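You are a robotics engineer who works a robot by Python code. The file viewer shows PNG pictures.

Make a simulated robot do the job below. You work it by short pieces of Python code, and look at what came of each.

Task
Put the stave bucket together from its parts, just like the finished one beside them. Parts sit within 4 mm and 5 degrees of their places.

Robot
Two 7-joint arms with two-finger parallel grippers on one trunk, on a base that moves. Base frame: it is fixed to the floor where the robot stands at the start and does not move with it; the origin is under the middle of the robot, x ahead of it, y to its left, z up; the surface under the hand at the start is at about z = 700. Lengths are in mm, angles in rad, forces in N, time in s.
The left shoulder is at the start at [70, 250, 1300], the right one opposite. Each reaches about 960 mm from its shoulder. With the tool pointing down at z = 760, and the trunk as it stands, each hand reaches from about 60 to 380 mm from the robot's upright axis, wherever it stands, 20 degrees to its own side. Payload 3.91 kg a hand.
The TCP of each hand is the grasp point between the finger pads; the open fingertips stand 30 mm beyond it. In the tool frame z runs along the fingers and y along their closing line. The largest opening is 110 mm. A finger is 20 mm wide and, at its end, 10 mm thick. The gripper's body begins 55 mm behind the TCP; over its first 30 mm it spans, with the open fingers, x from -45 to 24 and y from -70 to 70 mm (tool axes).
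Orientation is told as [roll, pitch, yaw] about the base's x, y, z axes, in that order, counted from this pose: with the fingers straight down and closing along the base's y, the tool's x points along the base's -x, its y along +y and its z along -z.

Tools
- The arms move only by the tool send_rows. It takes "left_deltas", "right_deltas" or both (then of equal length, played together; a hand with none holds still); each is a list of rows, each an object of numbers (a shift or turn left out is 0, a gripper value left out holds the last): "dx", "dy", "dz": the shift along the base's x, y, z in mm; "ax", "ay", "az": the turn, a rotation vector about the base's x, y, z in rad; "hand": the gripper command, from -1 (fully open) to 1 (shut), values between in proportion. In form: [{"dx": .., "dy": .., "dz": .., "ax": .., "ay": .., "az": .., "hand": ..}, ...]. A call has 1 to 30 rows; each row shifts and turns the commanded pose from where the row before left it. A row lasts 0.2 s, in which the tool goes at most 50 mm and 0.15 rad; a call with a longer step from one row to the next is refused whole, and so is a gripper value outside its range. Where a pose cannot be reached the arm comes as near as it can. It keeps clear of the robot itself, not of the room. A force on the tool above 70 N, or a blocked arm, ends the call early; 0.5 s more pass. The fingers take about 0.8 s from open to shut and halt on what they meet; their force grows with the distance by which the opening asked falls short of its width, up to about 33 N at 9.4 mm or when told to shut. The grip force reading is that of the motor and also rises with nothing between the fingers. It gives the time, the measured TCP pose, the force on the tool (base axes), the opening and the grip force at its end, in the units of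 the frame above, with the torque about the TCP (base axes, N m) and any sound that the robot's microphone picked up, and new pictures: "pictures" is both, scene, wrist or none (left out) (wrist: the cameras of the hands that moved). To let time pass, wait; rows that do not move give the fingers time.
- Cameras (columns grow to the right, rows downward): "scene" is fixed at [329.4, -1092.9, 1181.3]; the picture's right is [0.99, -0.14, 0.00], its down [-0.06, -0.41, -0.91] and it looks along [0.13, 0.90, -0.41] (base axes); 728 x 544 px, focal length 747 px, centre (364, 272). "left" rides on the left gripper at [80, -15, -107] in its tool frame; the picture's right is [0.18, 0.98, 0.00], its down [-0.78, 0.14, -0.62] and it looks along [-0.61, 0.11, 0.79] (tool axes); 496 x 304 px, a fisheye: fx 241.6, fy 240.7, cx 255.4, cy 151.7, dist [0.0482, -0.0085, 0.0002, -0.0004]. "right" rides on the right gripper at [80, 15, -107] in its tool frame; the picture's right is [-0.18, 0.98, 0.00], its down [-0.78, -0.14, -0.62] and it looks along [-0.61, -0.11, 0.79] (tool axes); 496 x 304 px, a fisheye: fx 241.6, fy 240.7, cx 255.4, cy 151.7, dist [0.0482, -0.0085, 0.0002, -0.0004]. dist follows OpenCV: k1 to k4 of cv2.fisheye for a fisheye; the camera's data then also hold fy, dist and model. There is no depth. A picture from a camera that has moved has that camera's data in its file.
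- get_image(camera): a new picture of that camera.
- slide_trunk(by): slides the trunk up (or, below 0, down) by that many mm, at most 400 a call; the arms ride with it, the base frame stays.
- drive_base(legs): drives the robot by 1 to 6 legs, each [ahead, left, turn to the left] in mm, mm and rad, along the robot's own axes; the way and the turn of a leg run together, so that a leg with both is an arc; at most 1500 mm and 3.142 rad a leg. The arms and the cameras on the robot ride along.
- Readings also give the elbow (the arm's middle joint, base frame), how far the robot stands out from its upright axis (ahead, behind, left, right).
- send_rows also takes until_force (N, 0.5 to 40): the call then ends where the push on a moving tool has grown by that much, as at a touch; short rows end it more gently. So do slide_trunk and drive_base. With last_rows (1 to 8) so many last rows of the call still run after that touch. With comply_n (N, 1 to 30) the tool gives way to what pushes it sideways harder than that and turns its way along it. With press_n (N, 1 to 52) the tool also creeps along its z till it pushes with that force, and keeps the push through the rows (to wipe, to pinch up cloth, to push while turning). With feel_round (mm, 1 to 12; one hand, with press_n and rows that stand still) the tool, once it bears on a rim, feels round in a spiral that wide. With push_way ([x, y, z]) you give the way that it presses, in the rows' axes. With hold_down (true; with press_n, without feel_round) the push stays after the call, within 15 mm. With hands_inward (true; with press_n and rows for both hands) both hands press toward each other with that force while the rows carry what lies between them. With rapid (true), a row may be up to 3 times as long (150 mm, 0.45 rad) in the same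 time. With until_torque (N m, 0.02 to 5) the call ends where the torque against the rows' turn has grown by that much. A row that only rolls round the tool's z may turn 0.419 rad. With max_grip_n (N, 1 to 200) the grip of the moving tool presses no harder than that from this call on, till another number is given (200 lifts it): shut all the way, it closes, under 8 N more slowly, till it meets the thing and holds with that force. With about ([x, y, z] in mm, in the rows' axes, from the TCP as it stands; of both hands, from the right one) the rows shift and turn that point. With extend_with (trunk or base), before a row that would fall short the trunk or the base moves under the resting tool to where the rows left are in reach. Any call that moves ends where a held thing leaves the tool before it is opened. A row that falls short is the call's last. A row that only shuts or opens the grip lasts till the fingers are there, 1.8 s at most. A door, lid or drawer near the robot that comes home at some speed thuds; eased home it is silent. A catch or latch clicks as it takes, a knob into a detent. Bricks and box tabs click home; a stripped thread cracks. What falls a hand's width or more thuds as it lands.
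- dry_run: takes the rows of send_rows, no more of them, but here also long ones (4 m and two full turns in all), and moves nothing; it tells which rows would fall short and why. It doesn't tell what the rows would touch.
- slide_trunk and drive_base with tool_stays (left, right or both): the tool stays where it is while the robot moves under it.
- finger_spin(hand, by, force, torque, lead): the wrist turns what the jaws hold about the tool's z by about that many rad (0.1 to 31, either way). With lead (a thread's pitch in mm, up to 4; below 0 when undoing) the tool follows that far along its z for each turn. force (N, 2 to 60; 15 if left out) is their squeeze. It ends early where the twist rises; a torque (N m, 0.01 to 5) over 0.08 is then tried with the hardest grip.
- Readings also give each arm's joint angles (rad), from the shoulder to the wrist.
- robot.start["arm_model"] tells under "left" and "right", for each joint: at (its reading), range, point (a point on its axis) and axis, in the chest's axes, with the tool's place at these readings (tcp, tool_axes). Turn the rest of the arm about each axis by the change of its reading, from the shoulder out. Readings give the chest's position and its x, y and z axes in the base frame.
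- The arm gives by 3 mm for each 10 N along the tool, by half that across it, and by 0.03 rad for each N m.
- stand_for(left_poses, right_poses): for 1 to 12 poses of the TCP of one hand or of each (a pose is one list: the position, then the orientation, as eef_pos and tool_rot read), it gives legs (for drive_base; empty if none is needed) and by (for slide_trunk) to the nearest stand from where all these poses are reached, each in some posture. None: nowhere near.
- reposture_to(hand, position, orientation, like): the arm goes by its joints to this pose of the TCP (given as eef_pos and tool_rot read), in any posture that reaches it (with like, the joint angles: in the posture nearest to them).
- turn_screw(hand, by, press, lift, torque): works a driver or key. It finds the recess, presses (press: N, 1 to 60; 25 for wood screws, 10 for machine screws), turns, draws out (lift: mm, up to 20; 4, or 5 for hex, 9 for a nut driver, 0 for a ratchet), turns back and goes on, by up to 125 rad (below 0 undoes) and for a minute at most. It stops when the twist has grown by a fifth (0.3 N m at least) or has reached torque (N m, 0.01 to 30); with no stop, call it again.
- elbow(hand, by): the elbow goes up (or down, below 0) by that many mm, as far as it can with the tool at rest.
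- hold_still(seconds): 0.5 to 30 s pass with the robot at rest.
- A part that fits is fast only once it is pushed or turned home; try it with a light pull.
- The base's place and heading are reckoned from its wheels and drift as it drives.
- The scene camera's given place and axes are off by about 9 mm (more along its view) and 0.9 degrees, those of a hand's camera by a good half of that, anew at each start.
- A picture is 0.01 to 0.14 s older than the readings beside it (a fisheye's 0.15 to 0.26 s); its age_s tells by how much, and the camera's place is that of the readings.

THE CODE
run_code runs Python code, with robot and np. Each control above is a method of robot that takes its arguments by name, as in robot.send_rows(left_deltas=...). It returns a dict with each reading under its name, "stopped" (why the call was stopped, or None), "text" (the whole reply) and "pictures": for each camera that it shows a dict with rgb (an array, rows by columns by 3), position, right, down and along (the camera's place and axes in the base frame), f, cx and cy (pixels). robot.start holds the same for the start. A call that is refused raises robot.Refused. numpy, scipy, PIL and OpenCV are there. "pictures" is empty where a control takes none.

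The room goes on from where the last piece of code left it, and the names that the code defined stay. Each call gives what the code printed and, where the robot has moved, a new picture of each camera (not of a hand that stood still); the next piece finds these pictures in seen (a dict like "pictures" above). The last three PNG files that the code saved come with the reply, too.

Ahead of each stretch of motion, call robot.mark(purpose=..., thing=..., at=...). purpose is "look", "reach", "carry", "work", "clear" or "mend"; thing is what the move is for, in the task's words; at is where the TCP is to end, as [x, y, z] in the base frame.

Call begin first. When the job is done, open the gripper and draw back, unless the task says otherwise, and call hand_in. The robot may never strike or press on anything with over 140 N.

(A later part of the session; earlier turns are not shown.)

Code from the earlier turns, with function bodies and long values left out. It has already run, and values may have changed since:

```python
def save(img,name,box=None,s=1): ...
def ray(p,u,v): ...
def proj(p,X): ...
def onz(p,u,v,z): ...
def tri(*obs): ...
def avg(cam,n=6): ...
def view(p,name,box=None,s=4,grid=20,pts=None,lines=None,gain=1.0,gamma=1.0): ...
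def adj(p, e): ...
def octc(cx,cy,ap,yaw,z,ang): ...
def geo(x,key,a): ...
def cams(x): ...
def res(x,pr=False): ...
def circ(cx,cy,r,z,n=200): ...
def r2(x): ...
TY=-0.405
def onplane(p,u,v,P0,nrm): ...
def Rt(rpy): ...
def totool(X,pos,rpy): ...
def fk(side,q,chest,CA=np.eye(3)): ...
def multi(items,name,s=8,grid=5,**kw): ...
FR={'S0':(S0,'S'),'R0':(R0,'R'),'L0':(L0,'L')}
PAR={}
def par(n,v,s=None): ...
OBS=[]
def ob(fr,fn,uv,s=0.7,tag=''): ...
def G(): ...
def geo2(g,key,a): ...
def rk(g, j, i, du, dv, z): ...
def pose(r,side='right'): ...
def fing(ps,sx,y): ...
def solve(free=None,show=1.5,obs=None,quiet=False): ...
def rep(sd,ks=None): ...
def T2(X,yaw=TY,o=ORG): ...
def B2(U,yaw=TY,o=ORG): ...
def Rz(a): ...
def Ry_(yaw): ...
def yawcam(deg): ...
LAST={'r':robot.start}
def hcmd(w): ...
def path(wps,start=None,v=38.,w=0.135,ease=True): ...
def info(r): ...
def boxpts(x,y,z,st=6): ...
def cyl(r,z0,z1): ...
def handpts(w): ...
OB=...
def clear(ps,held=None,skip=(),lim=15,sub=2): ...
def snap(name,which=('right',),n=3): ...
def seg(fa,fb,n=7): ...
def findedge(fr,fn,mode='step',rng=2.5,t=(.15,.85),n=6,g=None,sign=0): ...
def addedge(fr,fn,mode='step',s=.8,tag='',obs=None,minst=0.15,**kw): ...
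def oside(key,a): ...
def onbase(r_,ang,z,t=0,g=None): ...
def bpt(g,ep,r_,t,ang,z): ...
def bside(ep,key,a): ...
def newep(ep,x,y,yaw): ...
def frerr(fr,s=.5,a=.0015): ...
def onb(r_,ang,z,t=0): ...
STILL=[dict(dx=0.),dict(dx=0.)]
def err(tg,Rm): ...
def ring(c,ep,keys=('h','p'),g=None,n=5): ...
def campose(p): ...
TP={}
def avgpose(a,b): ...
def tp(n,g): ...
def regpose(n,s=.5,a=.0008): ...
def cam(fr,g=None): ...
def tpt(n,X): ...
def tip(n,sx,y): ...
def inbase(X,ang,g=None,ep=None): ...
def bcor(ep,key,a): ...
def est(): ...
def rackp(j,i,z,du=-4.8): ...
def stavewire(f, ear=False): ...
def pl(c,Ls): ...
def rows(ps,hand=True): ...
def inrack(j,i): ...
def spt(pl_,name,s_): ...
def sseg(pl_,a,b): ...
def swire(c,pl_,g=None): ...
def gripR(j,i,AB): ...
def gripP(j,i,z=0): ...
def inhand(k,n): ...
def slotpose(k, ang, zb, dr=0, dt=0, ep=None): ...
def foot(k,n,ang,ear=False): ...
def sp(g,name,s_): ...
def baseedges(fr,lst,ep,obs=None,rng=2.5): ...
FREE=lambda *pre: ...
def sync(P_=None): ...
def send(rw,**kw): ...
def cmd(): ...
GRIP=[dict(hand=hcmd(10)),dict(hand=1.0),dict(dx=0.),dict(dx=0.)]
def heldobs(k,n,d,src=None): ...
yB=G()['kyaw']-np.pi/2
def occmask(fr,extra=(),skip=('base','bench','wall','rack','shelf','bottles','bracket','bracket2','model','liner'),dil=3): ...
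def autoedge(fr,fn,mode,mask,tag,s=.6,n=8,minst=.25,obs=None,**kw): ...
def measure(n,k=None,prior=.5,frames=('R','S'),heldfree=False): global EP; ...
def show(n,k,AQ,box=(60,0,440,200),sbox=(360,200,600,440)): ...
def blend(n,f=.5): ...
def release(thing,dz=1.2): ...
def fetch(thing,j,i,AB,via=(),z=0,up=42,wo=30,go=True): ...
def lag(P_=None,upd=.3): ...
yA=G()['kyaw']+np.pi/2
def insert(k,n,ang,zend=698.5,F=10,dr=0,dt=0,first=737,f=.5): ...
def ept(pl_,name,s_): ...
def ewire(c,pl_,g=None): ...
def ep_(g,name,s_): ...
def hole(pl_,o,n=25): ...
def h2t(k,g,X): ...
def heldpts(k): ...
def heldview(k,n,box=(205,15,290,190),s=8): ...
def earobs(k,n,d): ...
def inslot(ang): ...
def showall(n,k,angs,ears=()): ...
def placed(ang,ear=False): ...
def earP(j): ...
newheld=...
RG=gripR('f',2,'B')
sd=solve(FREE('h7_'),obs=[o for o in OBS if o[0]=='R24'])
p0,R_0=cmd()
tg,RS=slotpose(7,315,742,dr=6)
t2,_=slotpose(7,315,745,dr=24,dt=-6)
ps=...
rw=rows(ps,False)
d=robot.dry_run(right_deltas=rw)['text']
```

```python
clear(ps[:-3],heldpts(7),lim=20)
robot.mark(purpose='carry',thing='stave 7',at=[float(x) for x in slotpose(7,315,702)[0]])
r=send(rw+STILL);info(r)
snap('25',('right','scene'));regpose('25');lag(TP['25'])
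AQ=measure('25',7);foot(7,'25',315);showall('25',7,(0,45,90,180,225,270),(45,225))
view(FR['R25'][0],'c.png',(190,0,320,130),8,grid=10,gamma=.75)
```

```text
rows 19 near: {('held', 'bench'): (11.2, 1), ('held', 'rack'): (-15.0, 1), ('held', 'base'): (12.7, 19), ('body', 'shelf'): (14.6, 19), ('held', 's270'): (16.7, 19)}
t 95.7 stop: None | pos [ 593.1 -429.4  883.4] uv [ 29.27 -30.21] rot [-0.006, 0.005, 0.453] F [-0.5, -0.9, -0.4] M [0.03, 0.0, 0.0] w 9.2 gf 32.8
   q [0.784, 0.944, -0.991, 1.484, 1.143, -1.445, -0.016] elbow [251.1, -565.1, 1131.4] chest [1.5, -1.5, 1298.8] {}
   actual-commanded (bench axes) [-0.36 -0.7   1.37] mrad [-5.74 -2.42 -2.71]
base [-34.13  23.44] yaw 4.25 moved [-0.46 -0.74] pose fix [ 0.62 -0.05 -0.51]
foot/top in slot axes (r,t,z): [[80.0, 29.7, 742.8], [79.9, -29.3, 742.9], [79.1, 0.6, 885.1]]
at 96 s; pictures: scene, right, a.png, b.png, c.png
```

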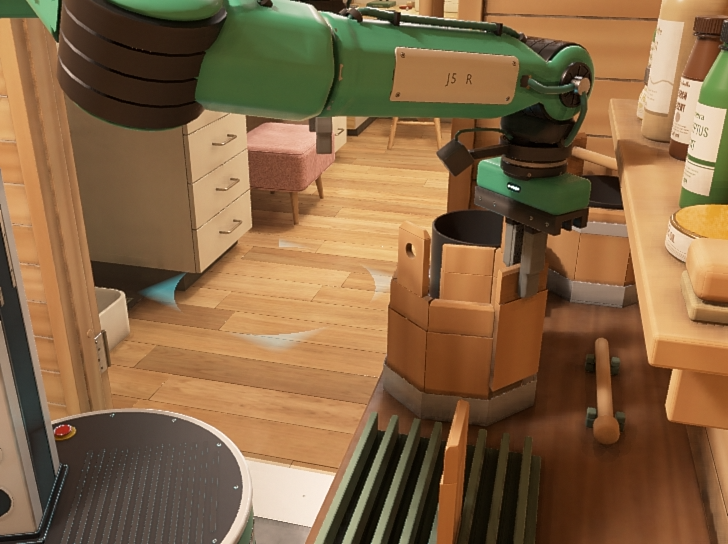

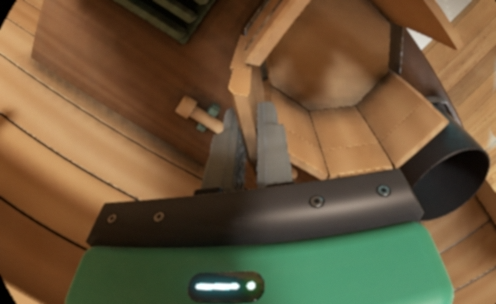

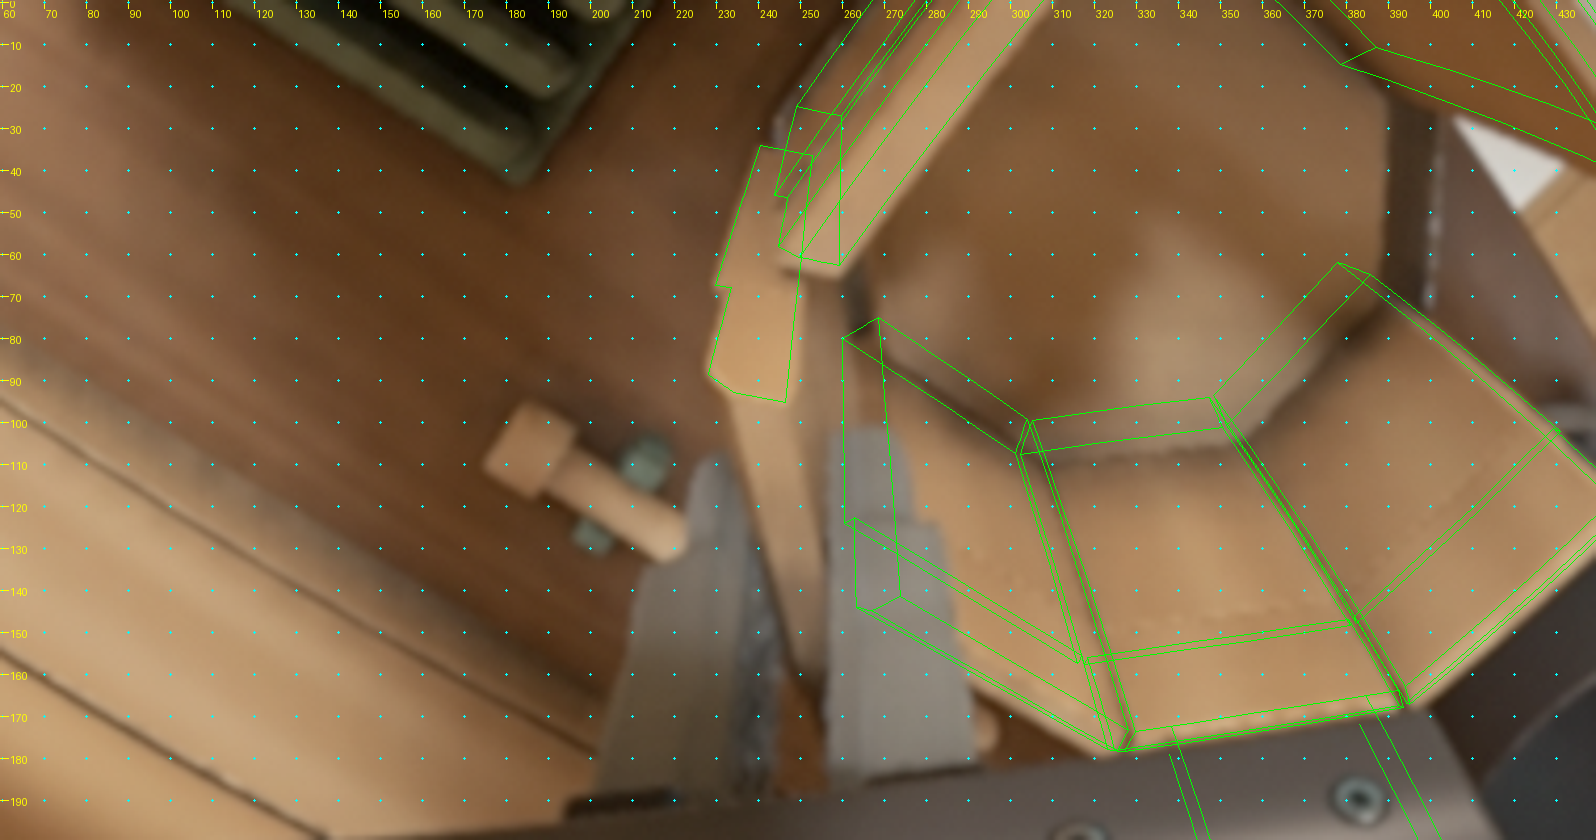

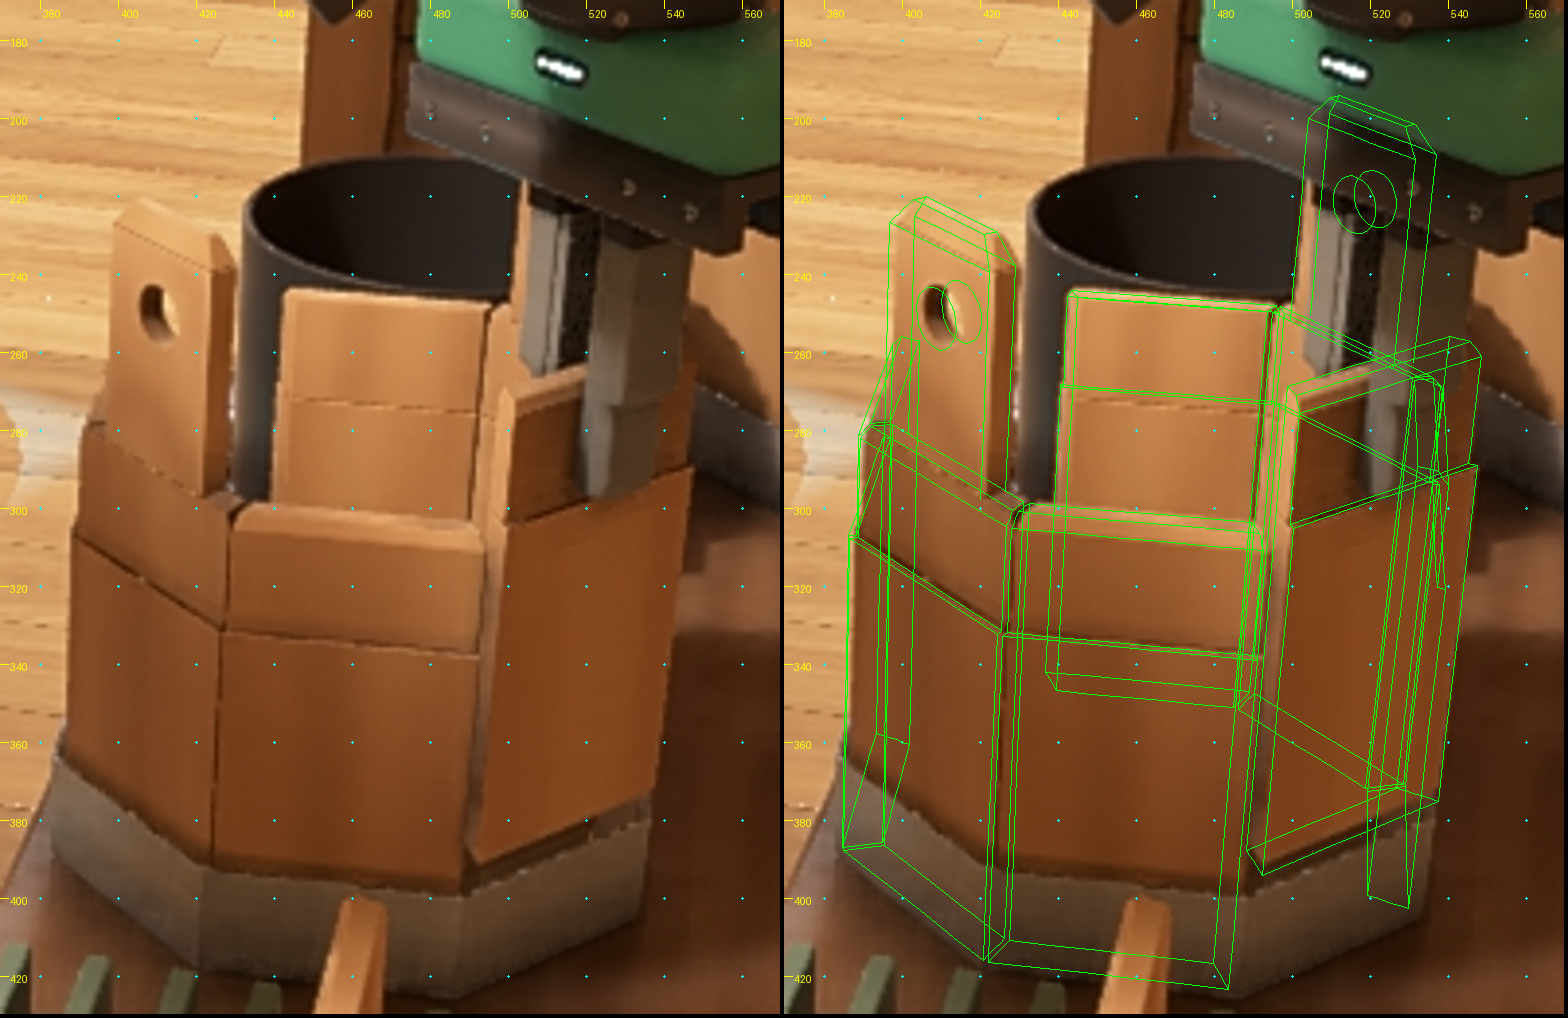

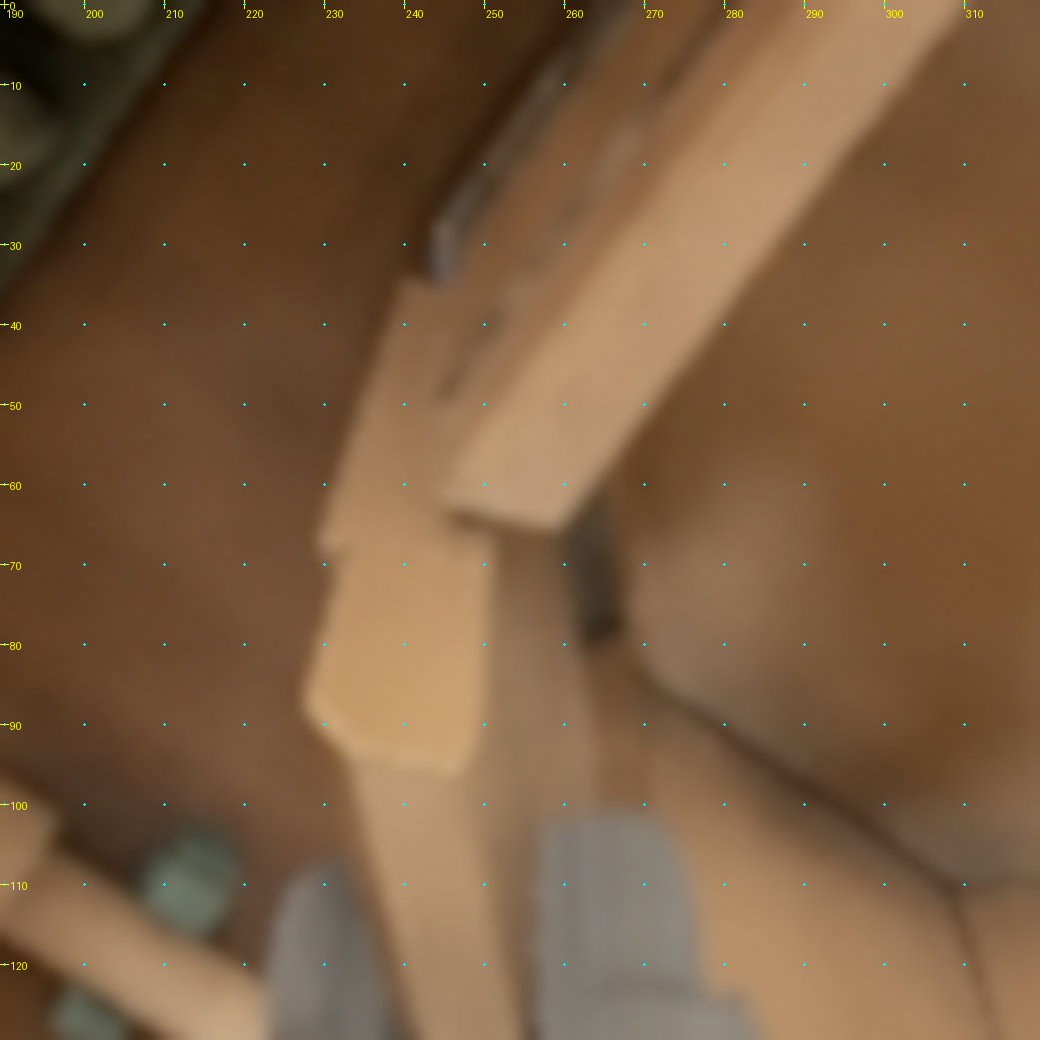

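```python
def outline(fr,ep):
    out=[]
    for key,a,kw in [('h',225,dict(t=(.1,.9))),('h',270,dict(t=(.1,.5))),('b',225,{}),('b',270,dict(t=(.1,.5)))]:
        q,s_=findedge(fr,bside(ep,key,a),'red',rng=3,**kw)
        pr=proj(cam(fr),bside(ep,key,a)(G()));d=pr[-1]-pr[0];d/=np.linalg.norm(d)
        out.append(round(float(np.median((q-pr[0])@[-d[1],d[0]])),2) if len(q) else None)
    for a,key in((202.5,'b'),(292.5,'b'),(337.5,'b')):
        fn=seg(bcor(ep,'h',a),bcor(ep,key,a));q,s_=findedge(fr,fn,'step',rng=3,t=(.25,.8))
        out.append(round(float(np.median(q[:,0])),2) if len(q) else None)
    return out
for n in('7','10','13','16','19','22','25'): print(n,outline('S'+n,'10'),T2([G()['bx'+(n if n!='7' else '4')],G()['by'+(n if n!='7' else '4')],0])[:2])
```

```text
7 [-1.1, -1.1, 0.0, -0.75, 381.64, 486.82, 534.71] [-32.92  25.61]
10 [-0.95, -1.45, -0.05, -0.6, 380.85, 486.57, 534.66] [-33.37  25.03]
13 [-1.1, -0.8, 0.2, -0.55, 381.64, 486.87, 534.66] [-33.5   24.86]
16 [-1.0, -0.25, -0.0, -0.35, 381.24, 487.67, 534.66] [-33.25  24.92]
19 [-1.15, -0.75, -0.1, -0.75, 382.31, 487.12, 534.66] [-33.54  24.43]
22 [-1.15, -0.65, 0.0, -0.35, 381.64, 486.97, 534.71] [-33.89  24.32]
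25 [-0.15, -0.1, -0.1, -0.4, 381.59, 486.92, 534.66] [-34.13  23.44]
at 96 s; pictures: none, as the robot has not moved
```

```python
pb=B2([-33.2,25.1,0]);newep('F',pb[0],pb[1],TY+np.radians(4.28));EP='F'
def fitpose(n,d,k=None):
    OBS[:]=[o for o in OBS if not(o[0][1:]==n and (o[4].startswith('auto') or o[4].startswith('nb')))]
    for (a,nm,s_),uv in d.items(): ob('R'+n,spt(inslot(a),nm,s_),uv,.9,f'nb{a}{nm}')
    angs_=sorted({a for a,_,_ in d})
    sd=solve(FREE(f'T{n}_')+[f's{a}_{q}' for a in angs_ for q in('t','lean')],obs=[o for o in OBS if o[0][1:]==n]);rep(sd,[q for q in sd if q[0]=='s' or q[-1] in '012'])
fitpose('25',{(270,'it',1):(259.3,65.7),(270,'uc',1):(245,61.5),(270,'os',1):(244,48.5),(0,'ot',1):(322.5,179)})
foot(7,'25',315)
```

```text
s0_t=-0.7±0.8; s0_lean=0.0069±0.0082; s270_t=0.1±0.5; s270_lean=0.0008±0.0050; T25_0=-0.0±0.4; T25_1=0.4±0.5; T25_2=0.2±0.5
foot/top in slot axes (r,t,z): [[79.7, 27.4, 743.5], [79.5, -31.6, 743.6], [78.8, -1.7, 885.9]]
at 96 s; pictures: none, as the robot has not moved
```

```python
r=insert(7,'25',315,zend=698.5,first=739,F=9,dt=-.2,f=.3)
snap('26',('right','scene'));regpose('26');lag(TP['26'],0)
foot(7,'26',315);showall('26',7,(0,45,90,180,225,270),(45,225))
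```

```text
t 98.8 stop: stopped in row 12 (right hand): the force on the tool changed by as much as was asked; the commanded pose now lies on the row's line, as far along as the tool got | pos [ 594.2 -423.6  842.2] uv [ 28.   -24.45] rot [0.005, 0.003, 0.451] F [-1.1, 0.1, 0.5] M [0.04, 0.05, 0.0] w 9.2 gf 32.6
   q [0.742, 0.902, -1.002, 1.417, 1.117, -1.379, -0.037] elbow [254.1, -552.2, 1111.8] chest [1.2, -1.3, 1298.7] {}
foot now [ 73.39   1.22 701.33] F slot axes [-0.57 -0.94  0.5 ]
   actual-commanded (bench axes) [ 0.04 -1.08  0.48] mrad [ 0.38 -1.02  0.55]
foot/top in slot axes (r,t,z): [[74.3, 30.1, 701.8], [74.1, -28.9, 701.8], [74.9, 0.6, 844.1]]
at 99 s; pictures: scene, right, a.png, b.png
```

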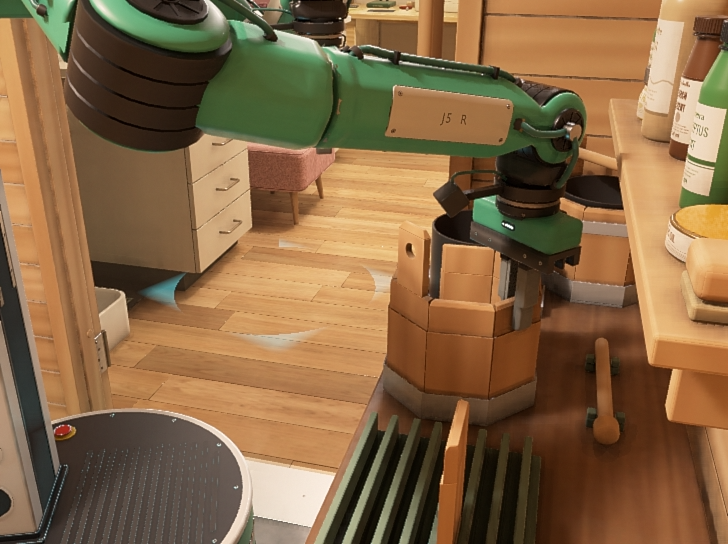

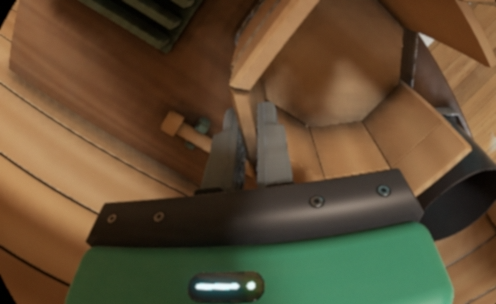

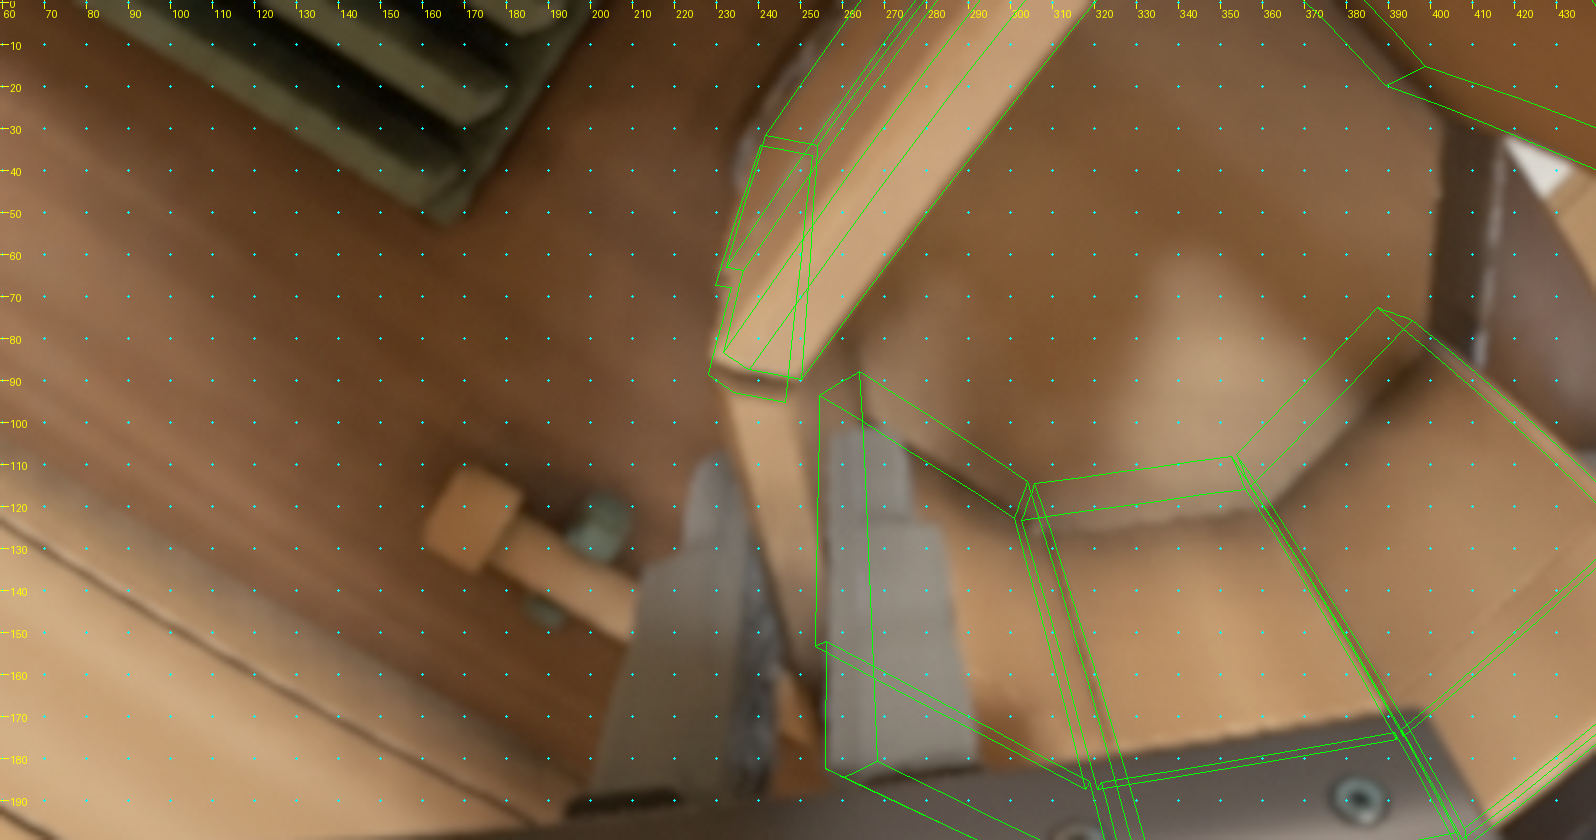

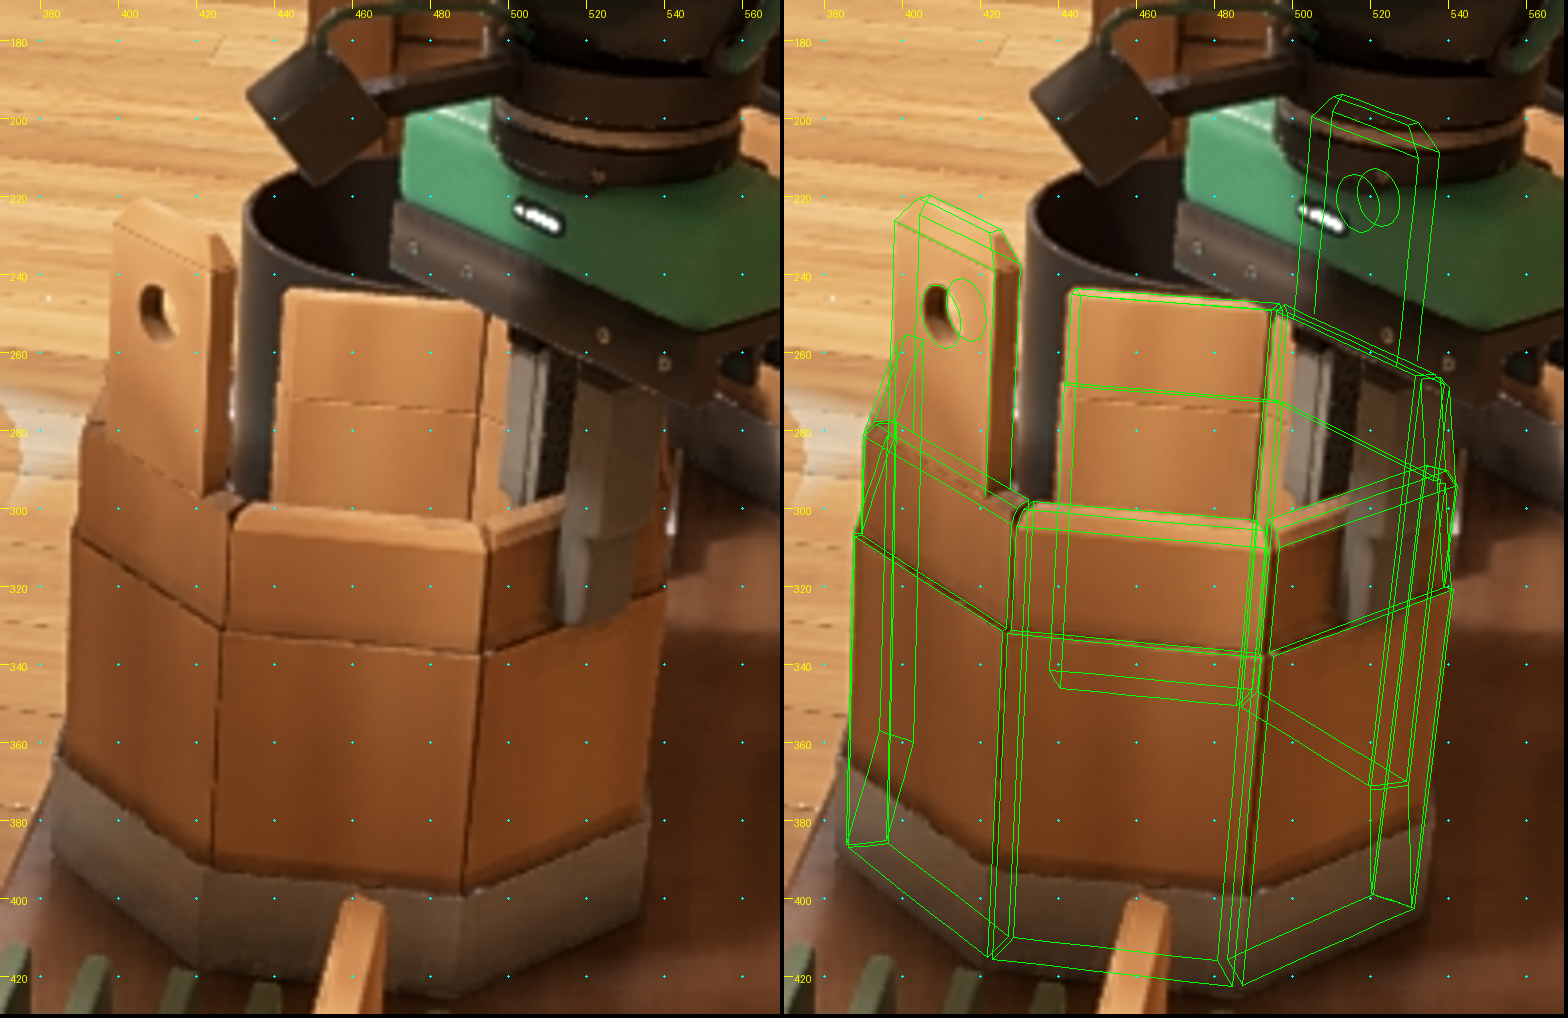

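```python
placed(315);sync(avgpose(TP['26'],cmd()))
p0,R_0=cmd();tg=gripP('n',2);RG=gripR('n',2,'A');LAST['w']=22
ps=path([(p0+[0,0,40],R_0,22,24),(B2([12,-90,892]),Ry_(yawcam(243)),30),(B2([0,-220,893]),RG,30),(tg+[0,0,38],RG,30,32),(tg,RG,22,18)],start=(p0,R_0),w=.145)
clear(ps,lim=15);rw=rows(ps);d=robot.dry_run(right_deltas=rw)['text'];print(d,T2(tg))
if 'every row' in d:
    release('stave 7',dz=0)
    robot.mark(purpose='reach',thing='stave 8',at=[float(x) for x in tg])
    r=send(rw+GRIP);info(r);err(tg,RG)
    snap('27',('right','scene'));regpose('27');lag(TP['27'])
    newheld(8,'A','27',inrack('n',2));heldview(8,'27',(205,15,290,120),9)
```

```text
rows 12 near: {('fing', 's315'): (5.0, 1), ('fing', 's270'): (12.8, 3), ('fing', 'n2'): (2.1, 12)}
every row is in reach [  -1.   -266.54  847.54]
t 103.7 stop: None | pos [ 470.7 -634.   846.3] uv [  -2.61 -266.49] rot [-0.001, -0.003, 1.171] F [-0.9, -0.1, 1.3] M [-0.07, 0.08, 0.01] w 9.4 gf 33.0
   q [0.518, 1.316, -0.967, 1.41, 1.403, -1.112, -1.115] elbow [140.3, -634.5, 1203.6] chest [1.0, -1.7, 1298.8] {}
   err tool-axes [-0.06  1.61  1.24] mrad [ 1.   -3.   -1.03]
   actual-commanded (bench axes) [-0.98 -1.19 -1.38] mrad [ 3.24 -1.76  0.2 ]
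at 104 s; pictures: scene, right, a.png
```

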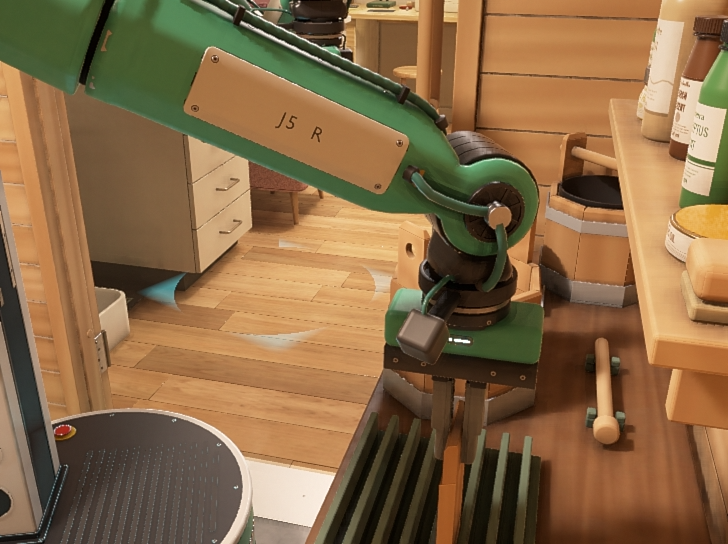

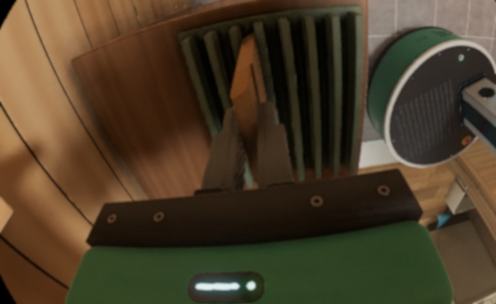

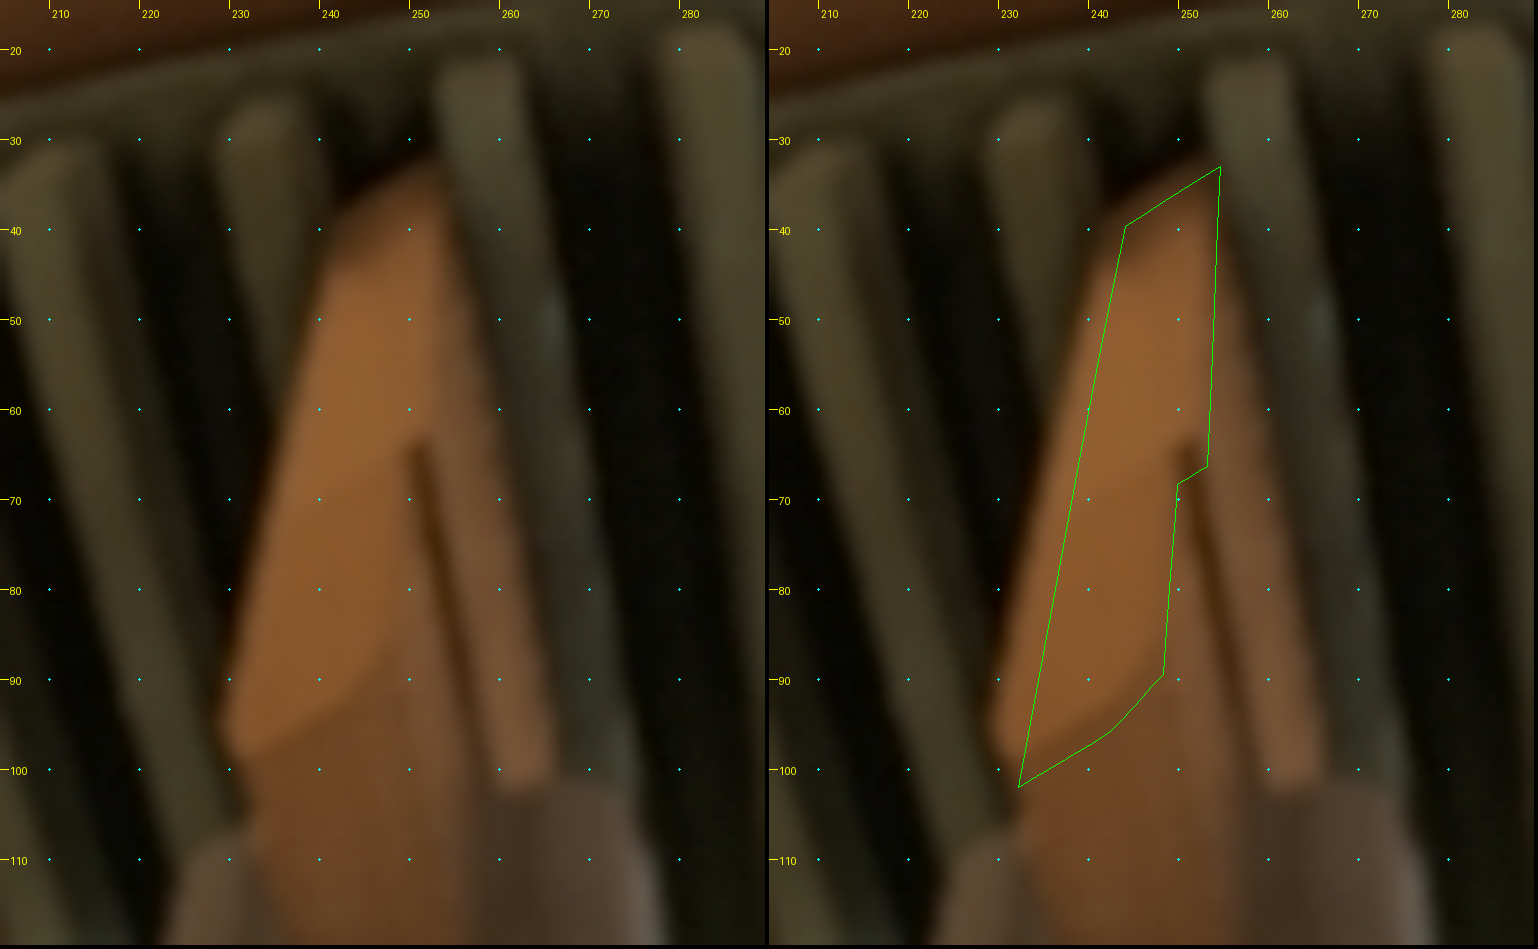

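```python
heldobs(8,'27',{'it':(231,99),'ot':(242,92.7),'uc':(247.7,86),'os':(252,62.7),'us':(249.5,64.3),'ob':(253,31)})
PAR['h8_0'][2]=1.5
sd=solve(FREE('h8_'),obs=[o for o in OBS if o[0]=='R27']);rep(sd)
del OB['n2']
pl_=np.array(LAST['r']['left_eef_pos']);OB['lefthand']=(T2(pl_+[-30,0,95]),[80,72,125],-TY)
p0,R_0=cmd();tg,RS=slotpose(8,135,742,dr=6);t2,_=slotpose(8,135,746,dr=26,dt=6)
ps=path([(p0+[0,0,20],R_0,None,14),(p0+[0,0,41],R_0,None,22),(B2([-50,-200,891]),Ry_(yA),None,32),(B2([-140,-70,892]),Ry_(yA+.15)),(B2([-158,20,892]),Ry_(yA)),(B2([-142,72,890]),Ry_(yA-.42)),(t2,RS,None,28),(tg,RS,None,12)],start=(p0,R_0),w=.148)
clear(ps[:-3],heldpts(8),lim=40);rw=rows(ps,False);d=robot.dry_run(right_deltas=rw)['text'];print(d,T2(tg))
```

```text
h8_0=0.8±0.4; h8_1=0.0±0.2; h8_2=-1.5±0.9; h8_3=0.0046±0.0044; h8_4=0.0063±0.0039; h8_5=-0.0002±0.0053
rows 17 near: {('held', 'bench'): (10.7, 1), ('held', 'rack'): (-15.4, 1), ('held', 'base'): (14.2, 17), ('body', 's225ear'): (26.5, 11), ('held', 's225'): (28.9, 11), ('held', 's225ear'): (36.7, 11), ('fing', 's225ear'): (28.2, 11), ('held', 's180'): (17.7, 17), ('fing', 's180'): (23.2, 16), ('fing', 's225'): (31.8, 11), ('held', 's90'): (29.3, 17)}
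every row is in reach [-96.2   80.39 882.78]
at 104 s; pictures: scene
```

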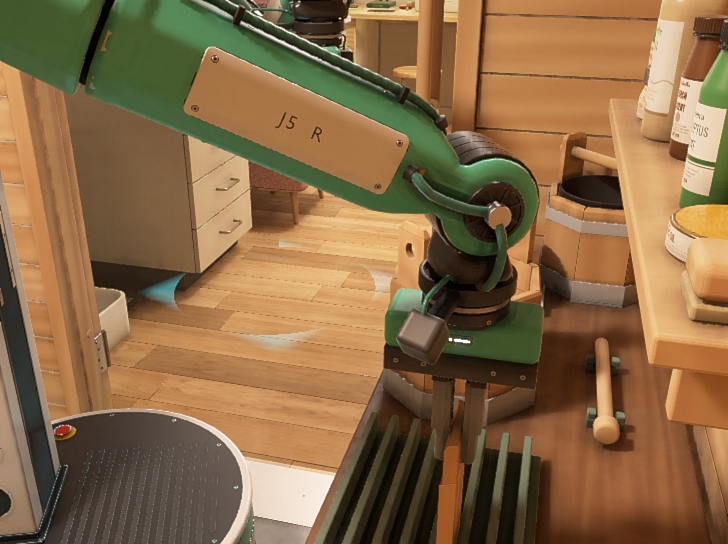

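```python
robot.mark(purpose='carry',thing='stave 8',at=[float(x) for x in slotpose(8,135,702)[0]])
r=send(rw+STILL);info(r)
snap('28',('right','scene','left'));regpose('28');lag(TP['28'])
foot(8,'28',135);showall('28',8,(0,45,90,180,225,270,315),(45,225))
view(FR['R28'][0],'c.png',(130,0,300,130),8,grid=10,gamma=.75)
```

```text
t 108.2 stop: None | pos [ 521.  -277.1  883.5] uv [-97.    81.36] rot [0.004, -0.01, 0.454] F [-0.3, -0.2, 0.4] M [-0.02, 0.01, 0.0] w 9.4 gf 33.0
   q [0.651, 0.829, -0.96, 1.827, 0.983, -1.569, 0.353] elbow [252.1, -533.1, 1084.3] chest [2.0, -0.3, 1299.6] {}
   actual-commanded (bench axes) [-0.27  0.17  0.73] mrad [ 0.86 -3.13 -0.53]
foot/top in slot axes (r,t,z): [[79.2, 29.2, 742.7], [79.1, -29.8, 742.8], [79.4, 0.1, 885.0]]
at 108 s; pictures: scene, right, a.png, b.png, c.png
```

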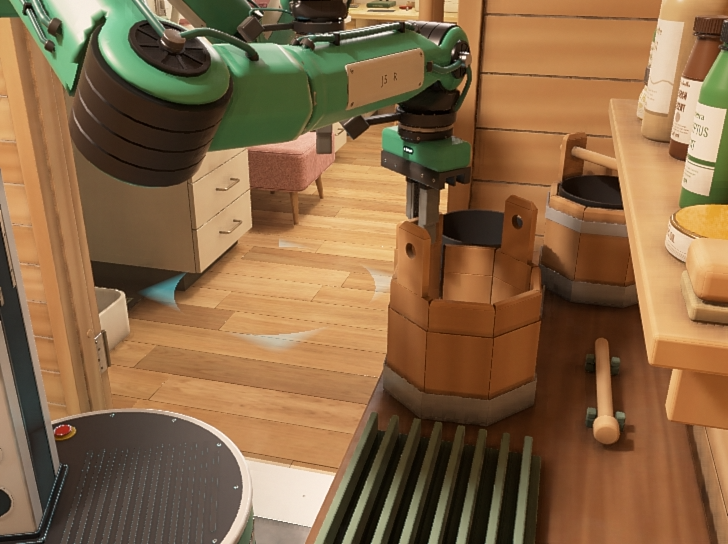

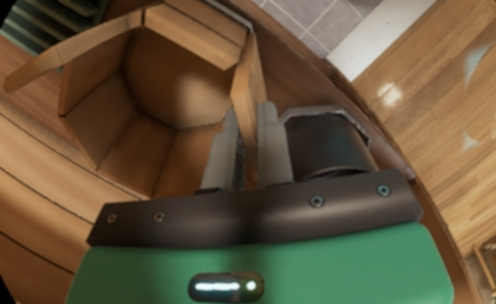

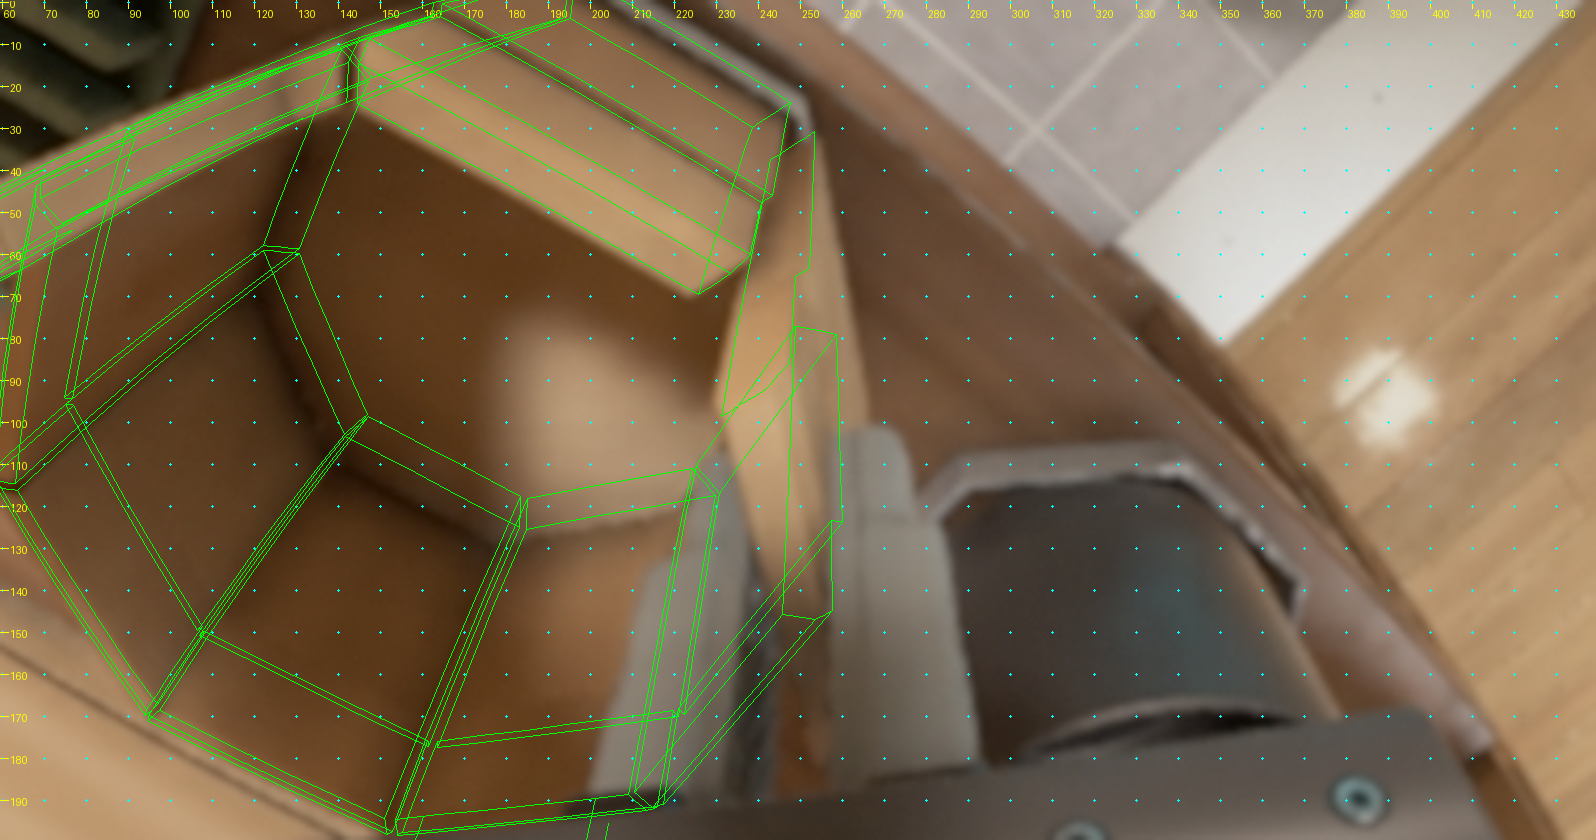

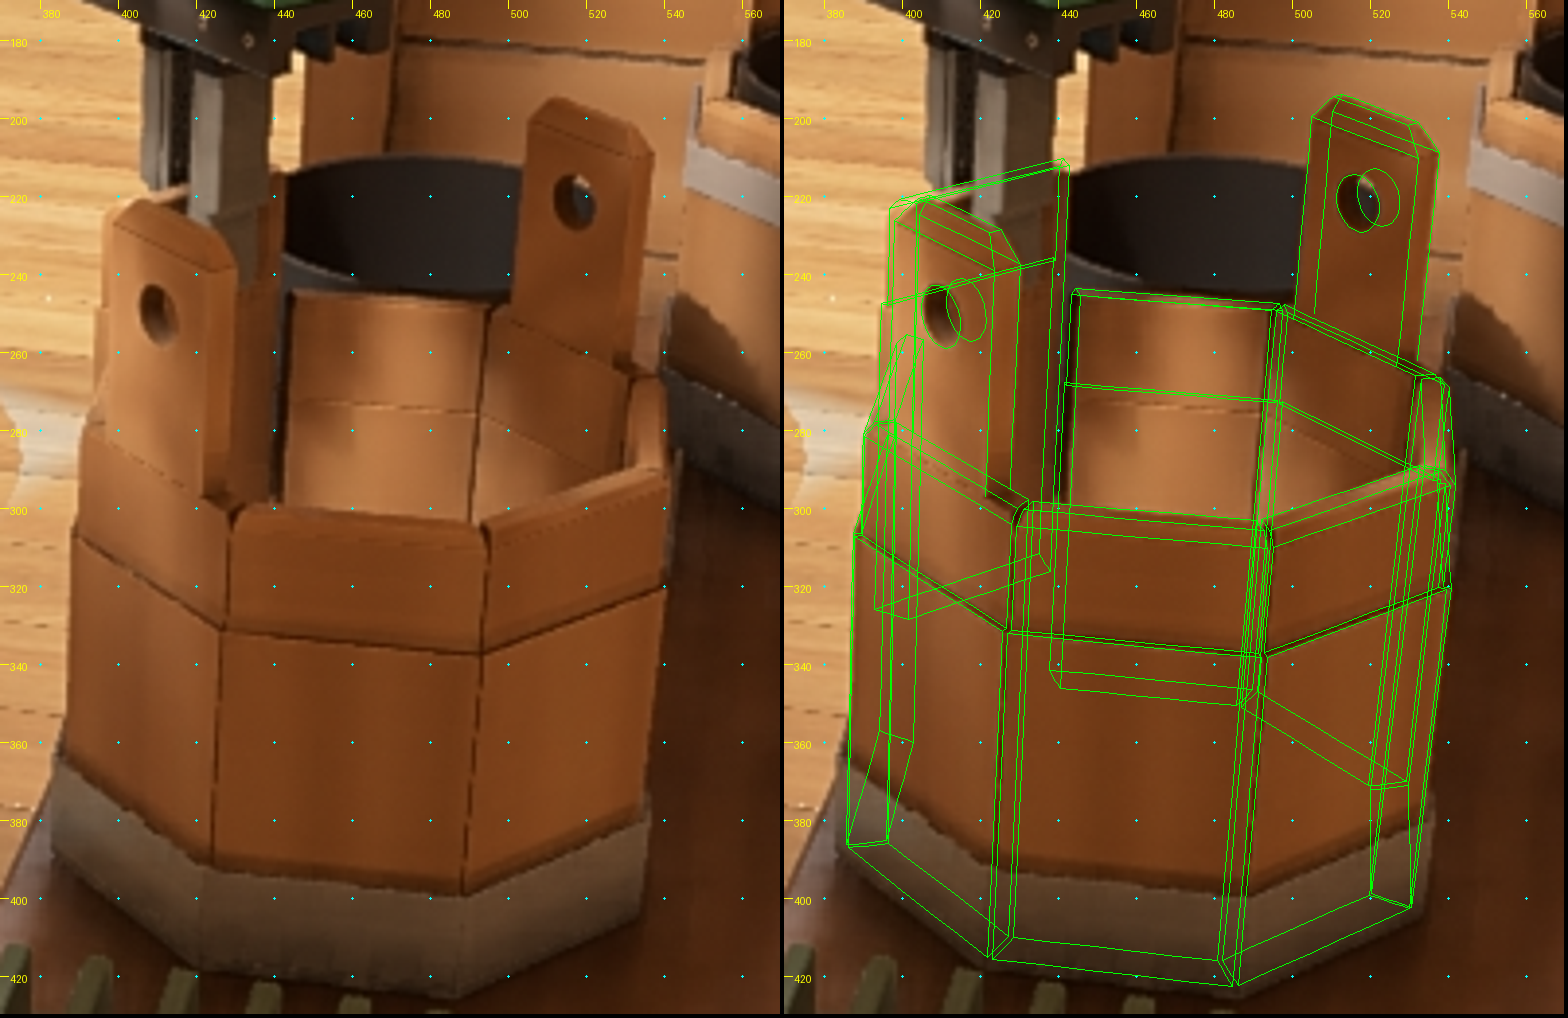

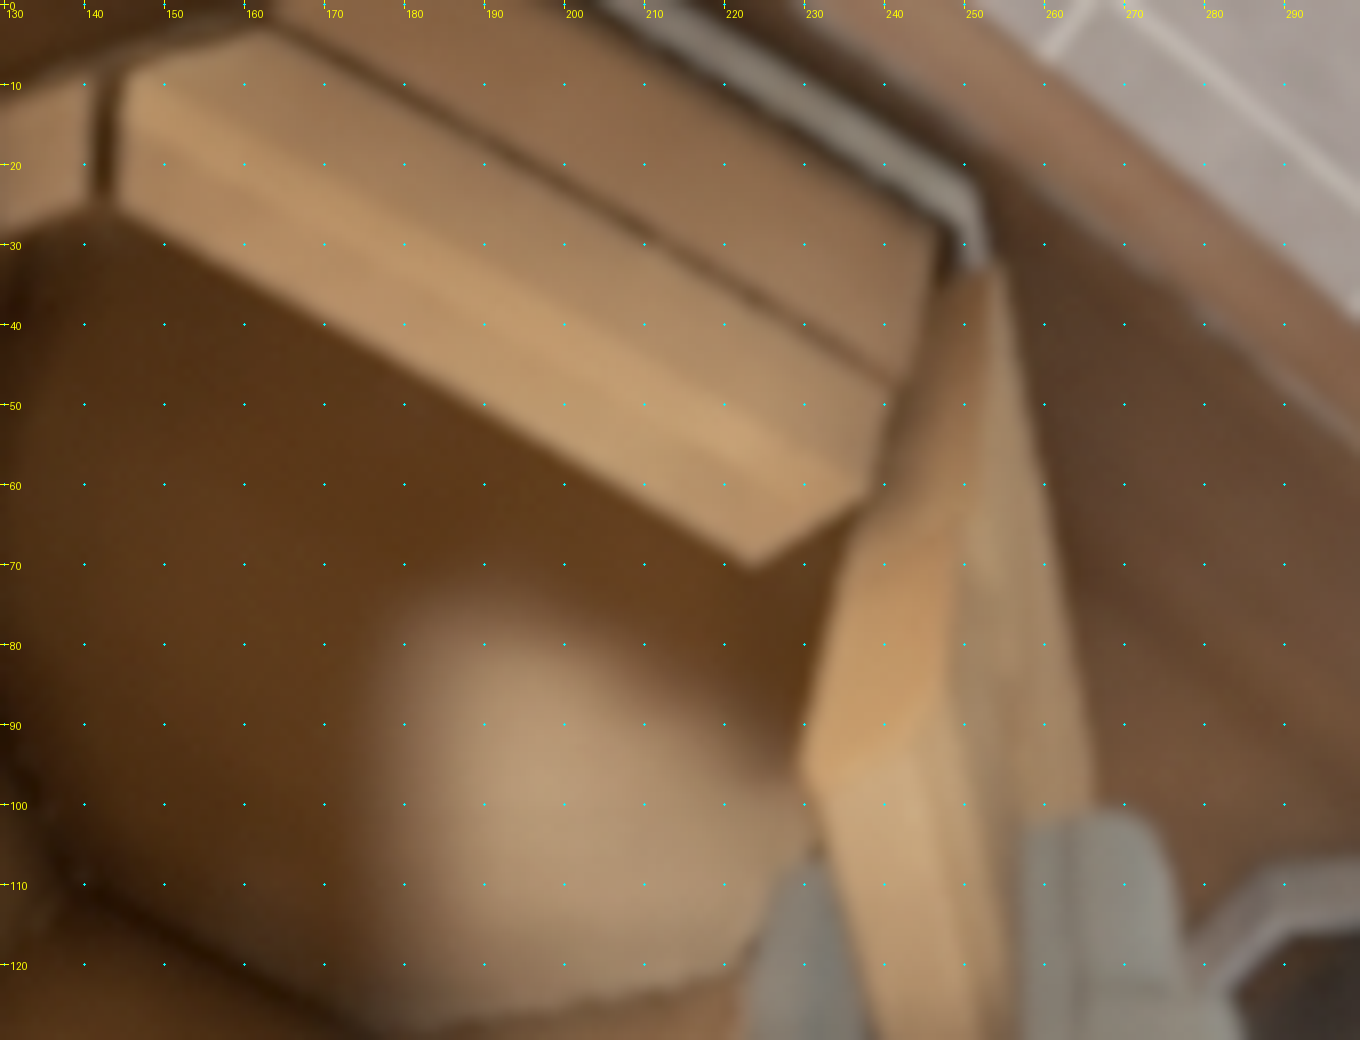

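```python
fitpose('28',{(180,'it',-1):(223.7,70.7),(180,'uc',-1):(237.7,60.5),(180,'os',-1):(242.3,47),(180,'it',1):(143.8,25),(180,'ot',1):(144.5,14)});foot(8,'28',135)
r=insert(8,'28',135,zend=699,first=739,F=9,f=.3)
snap('29',('right','scene','left'));regpose('29');lag(TP['29'],0)
foot(8,'29',135);showall('29',8,(0,45,90,180,225,270,315),(45,225))
view(FR['L29'][0],'c.png',(0,40,280,220),5.5,grid=10,gamma=.75)
```

```text
s180_t=0.2±0.5; s180_lean=-0.0037±0.0047; T28_0=-0.1±0.5; T28_1=0.1±0.4; T28_2=-0.0±0.5
foot/top in slot axes (r,t,z): [[79.3, 29.2, 742.6], [79.3, -29.8, 742.8], [79.6, 0.1, 885.0]]
t 110.8 stop: None | pos [ 525.7 -282.5  841.5] uv [-90.56  78.25] rot [0.003, -0.005, 0.456] F [-0.3, 0.3, 6.3] M [-0.11, 0.19, -0.01] w 9.4 gf 33.3
   q [0.614, 0.805, -0.981, 1.742, 0.941, -1.496, 0.309] elbow [244.3, -529.0, 1067.9] chest [1.8, -0.2, 1301.7] {}
foot now [ 73.2   -1.87 700.73] F slot axes [0.4  0.14 6.3 ]
   actual-commanded (bench axes) [1.38 1.25 2.58] mrad [-0.99 -2.69  1.27]
foot/top in slot axes (r,t,z): [[72.3, 27.7, 701.3], [72.4, -31.3, 701.2], [72.6, -1.9, 843.5]]
at 111 s; pictures: scene, right, a.png, b.png, c.png
```

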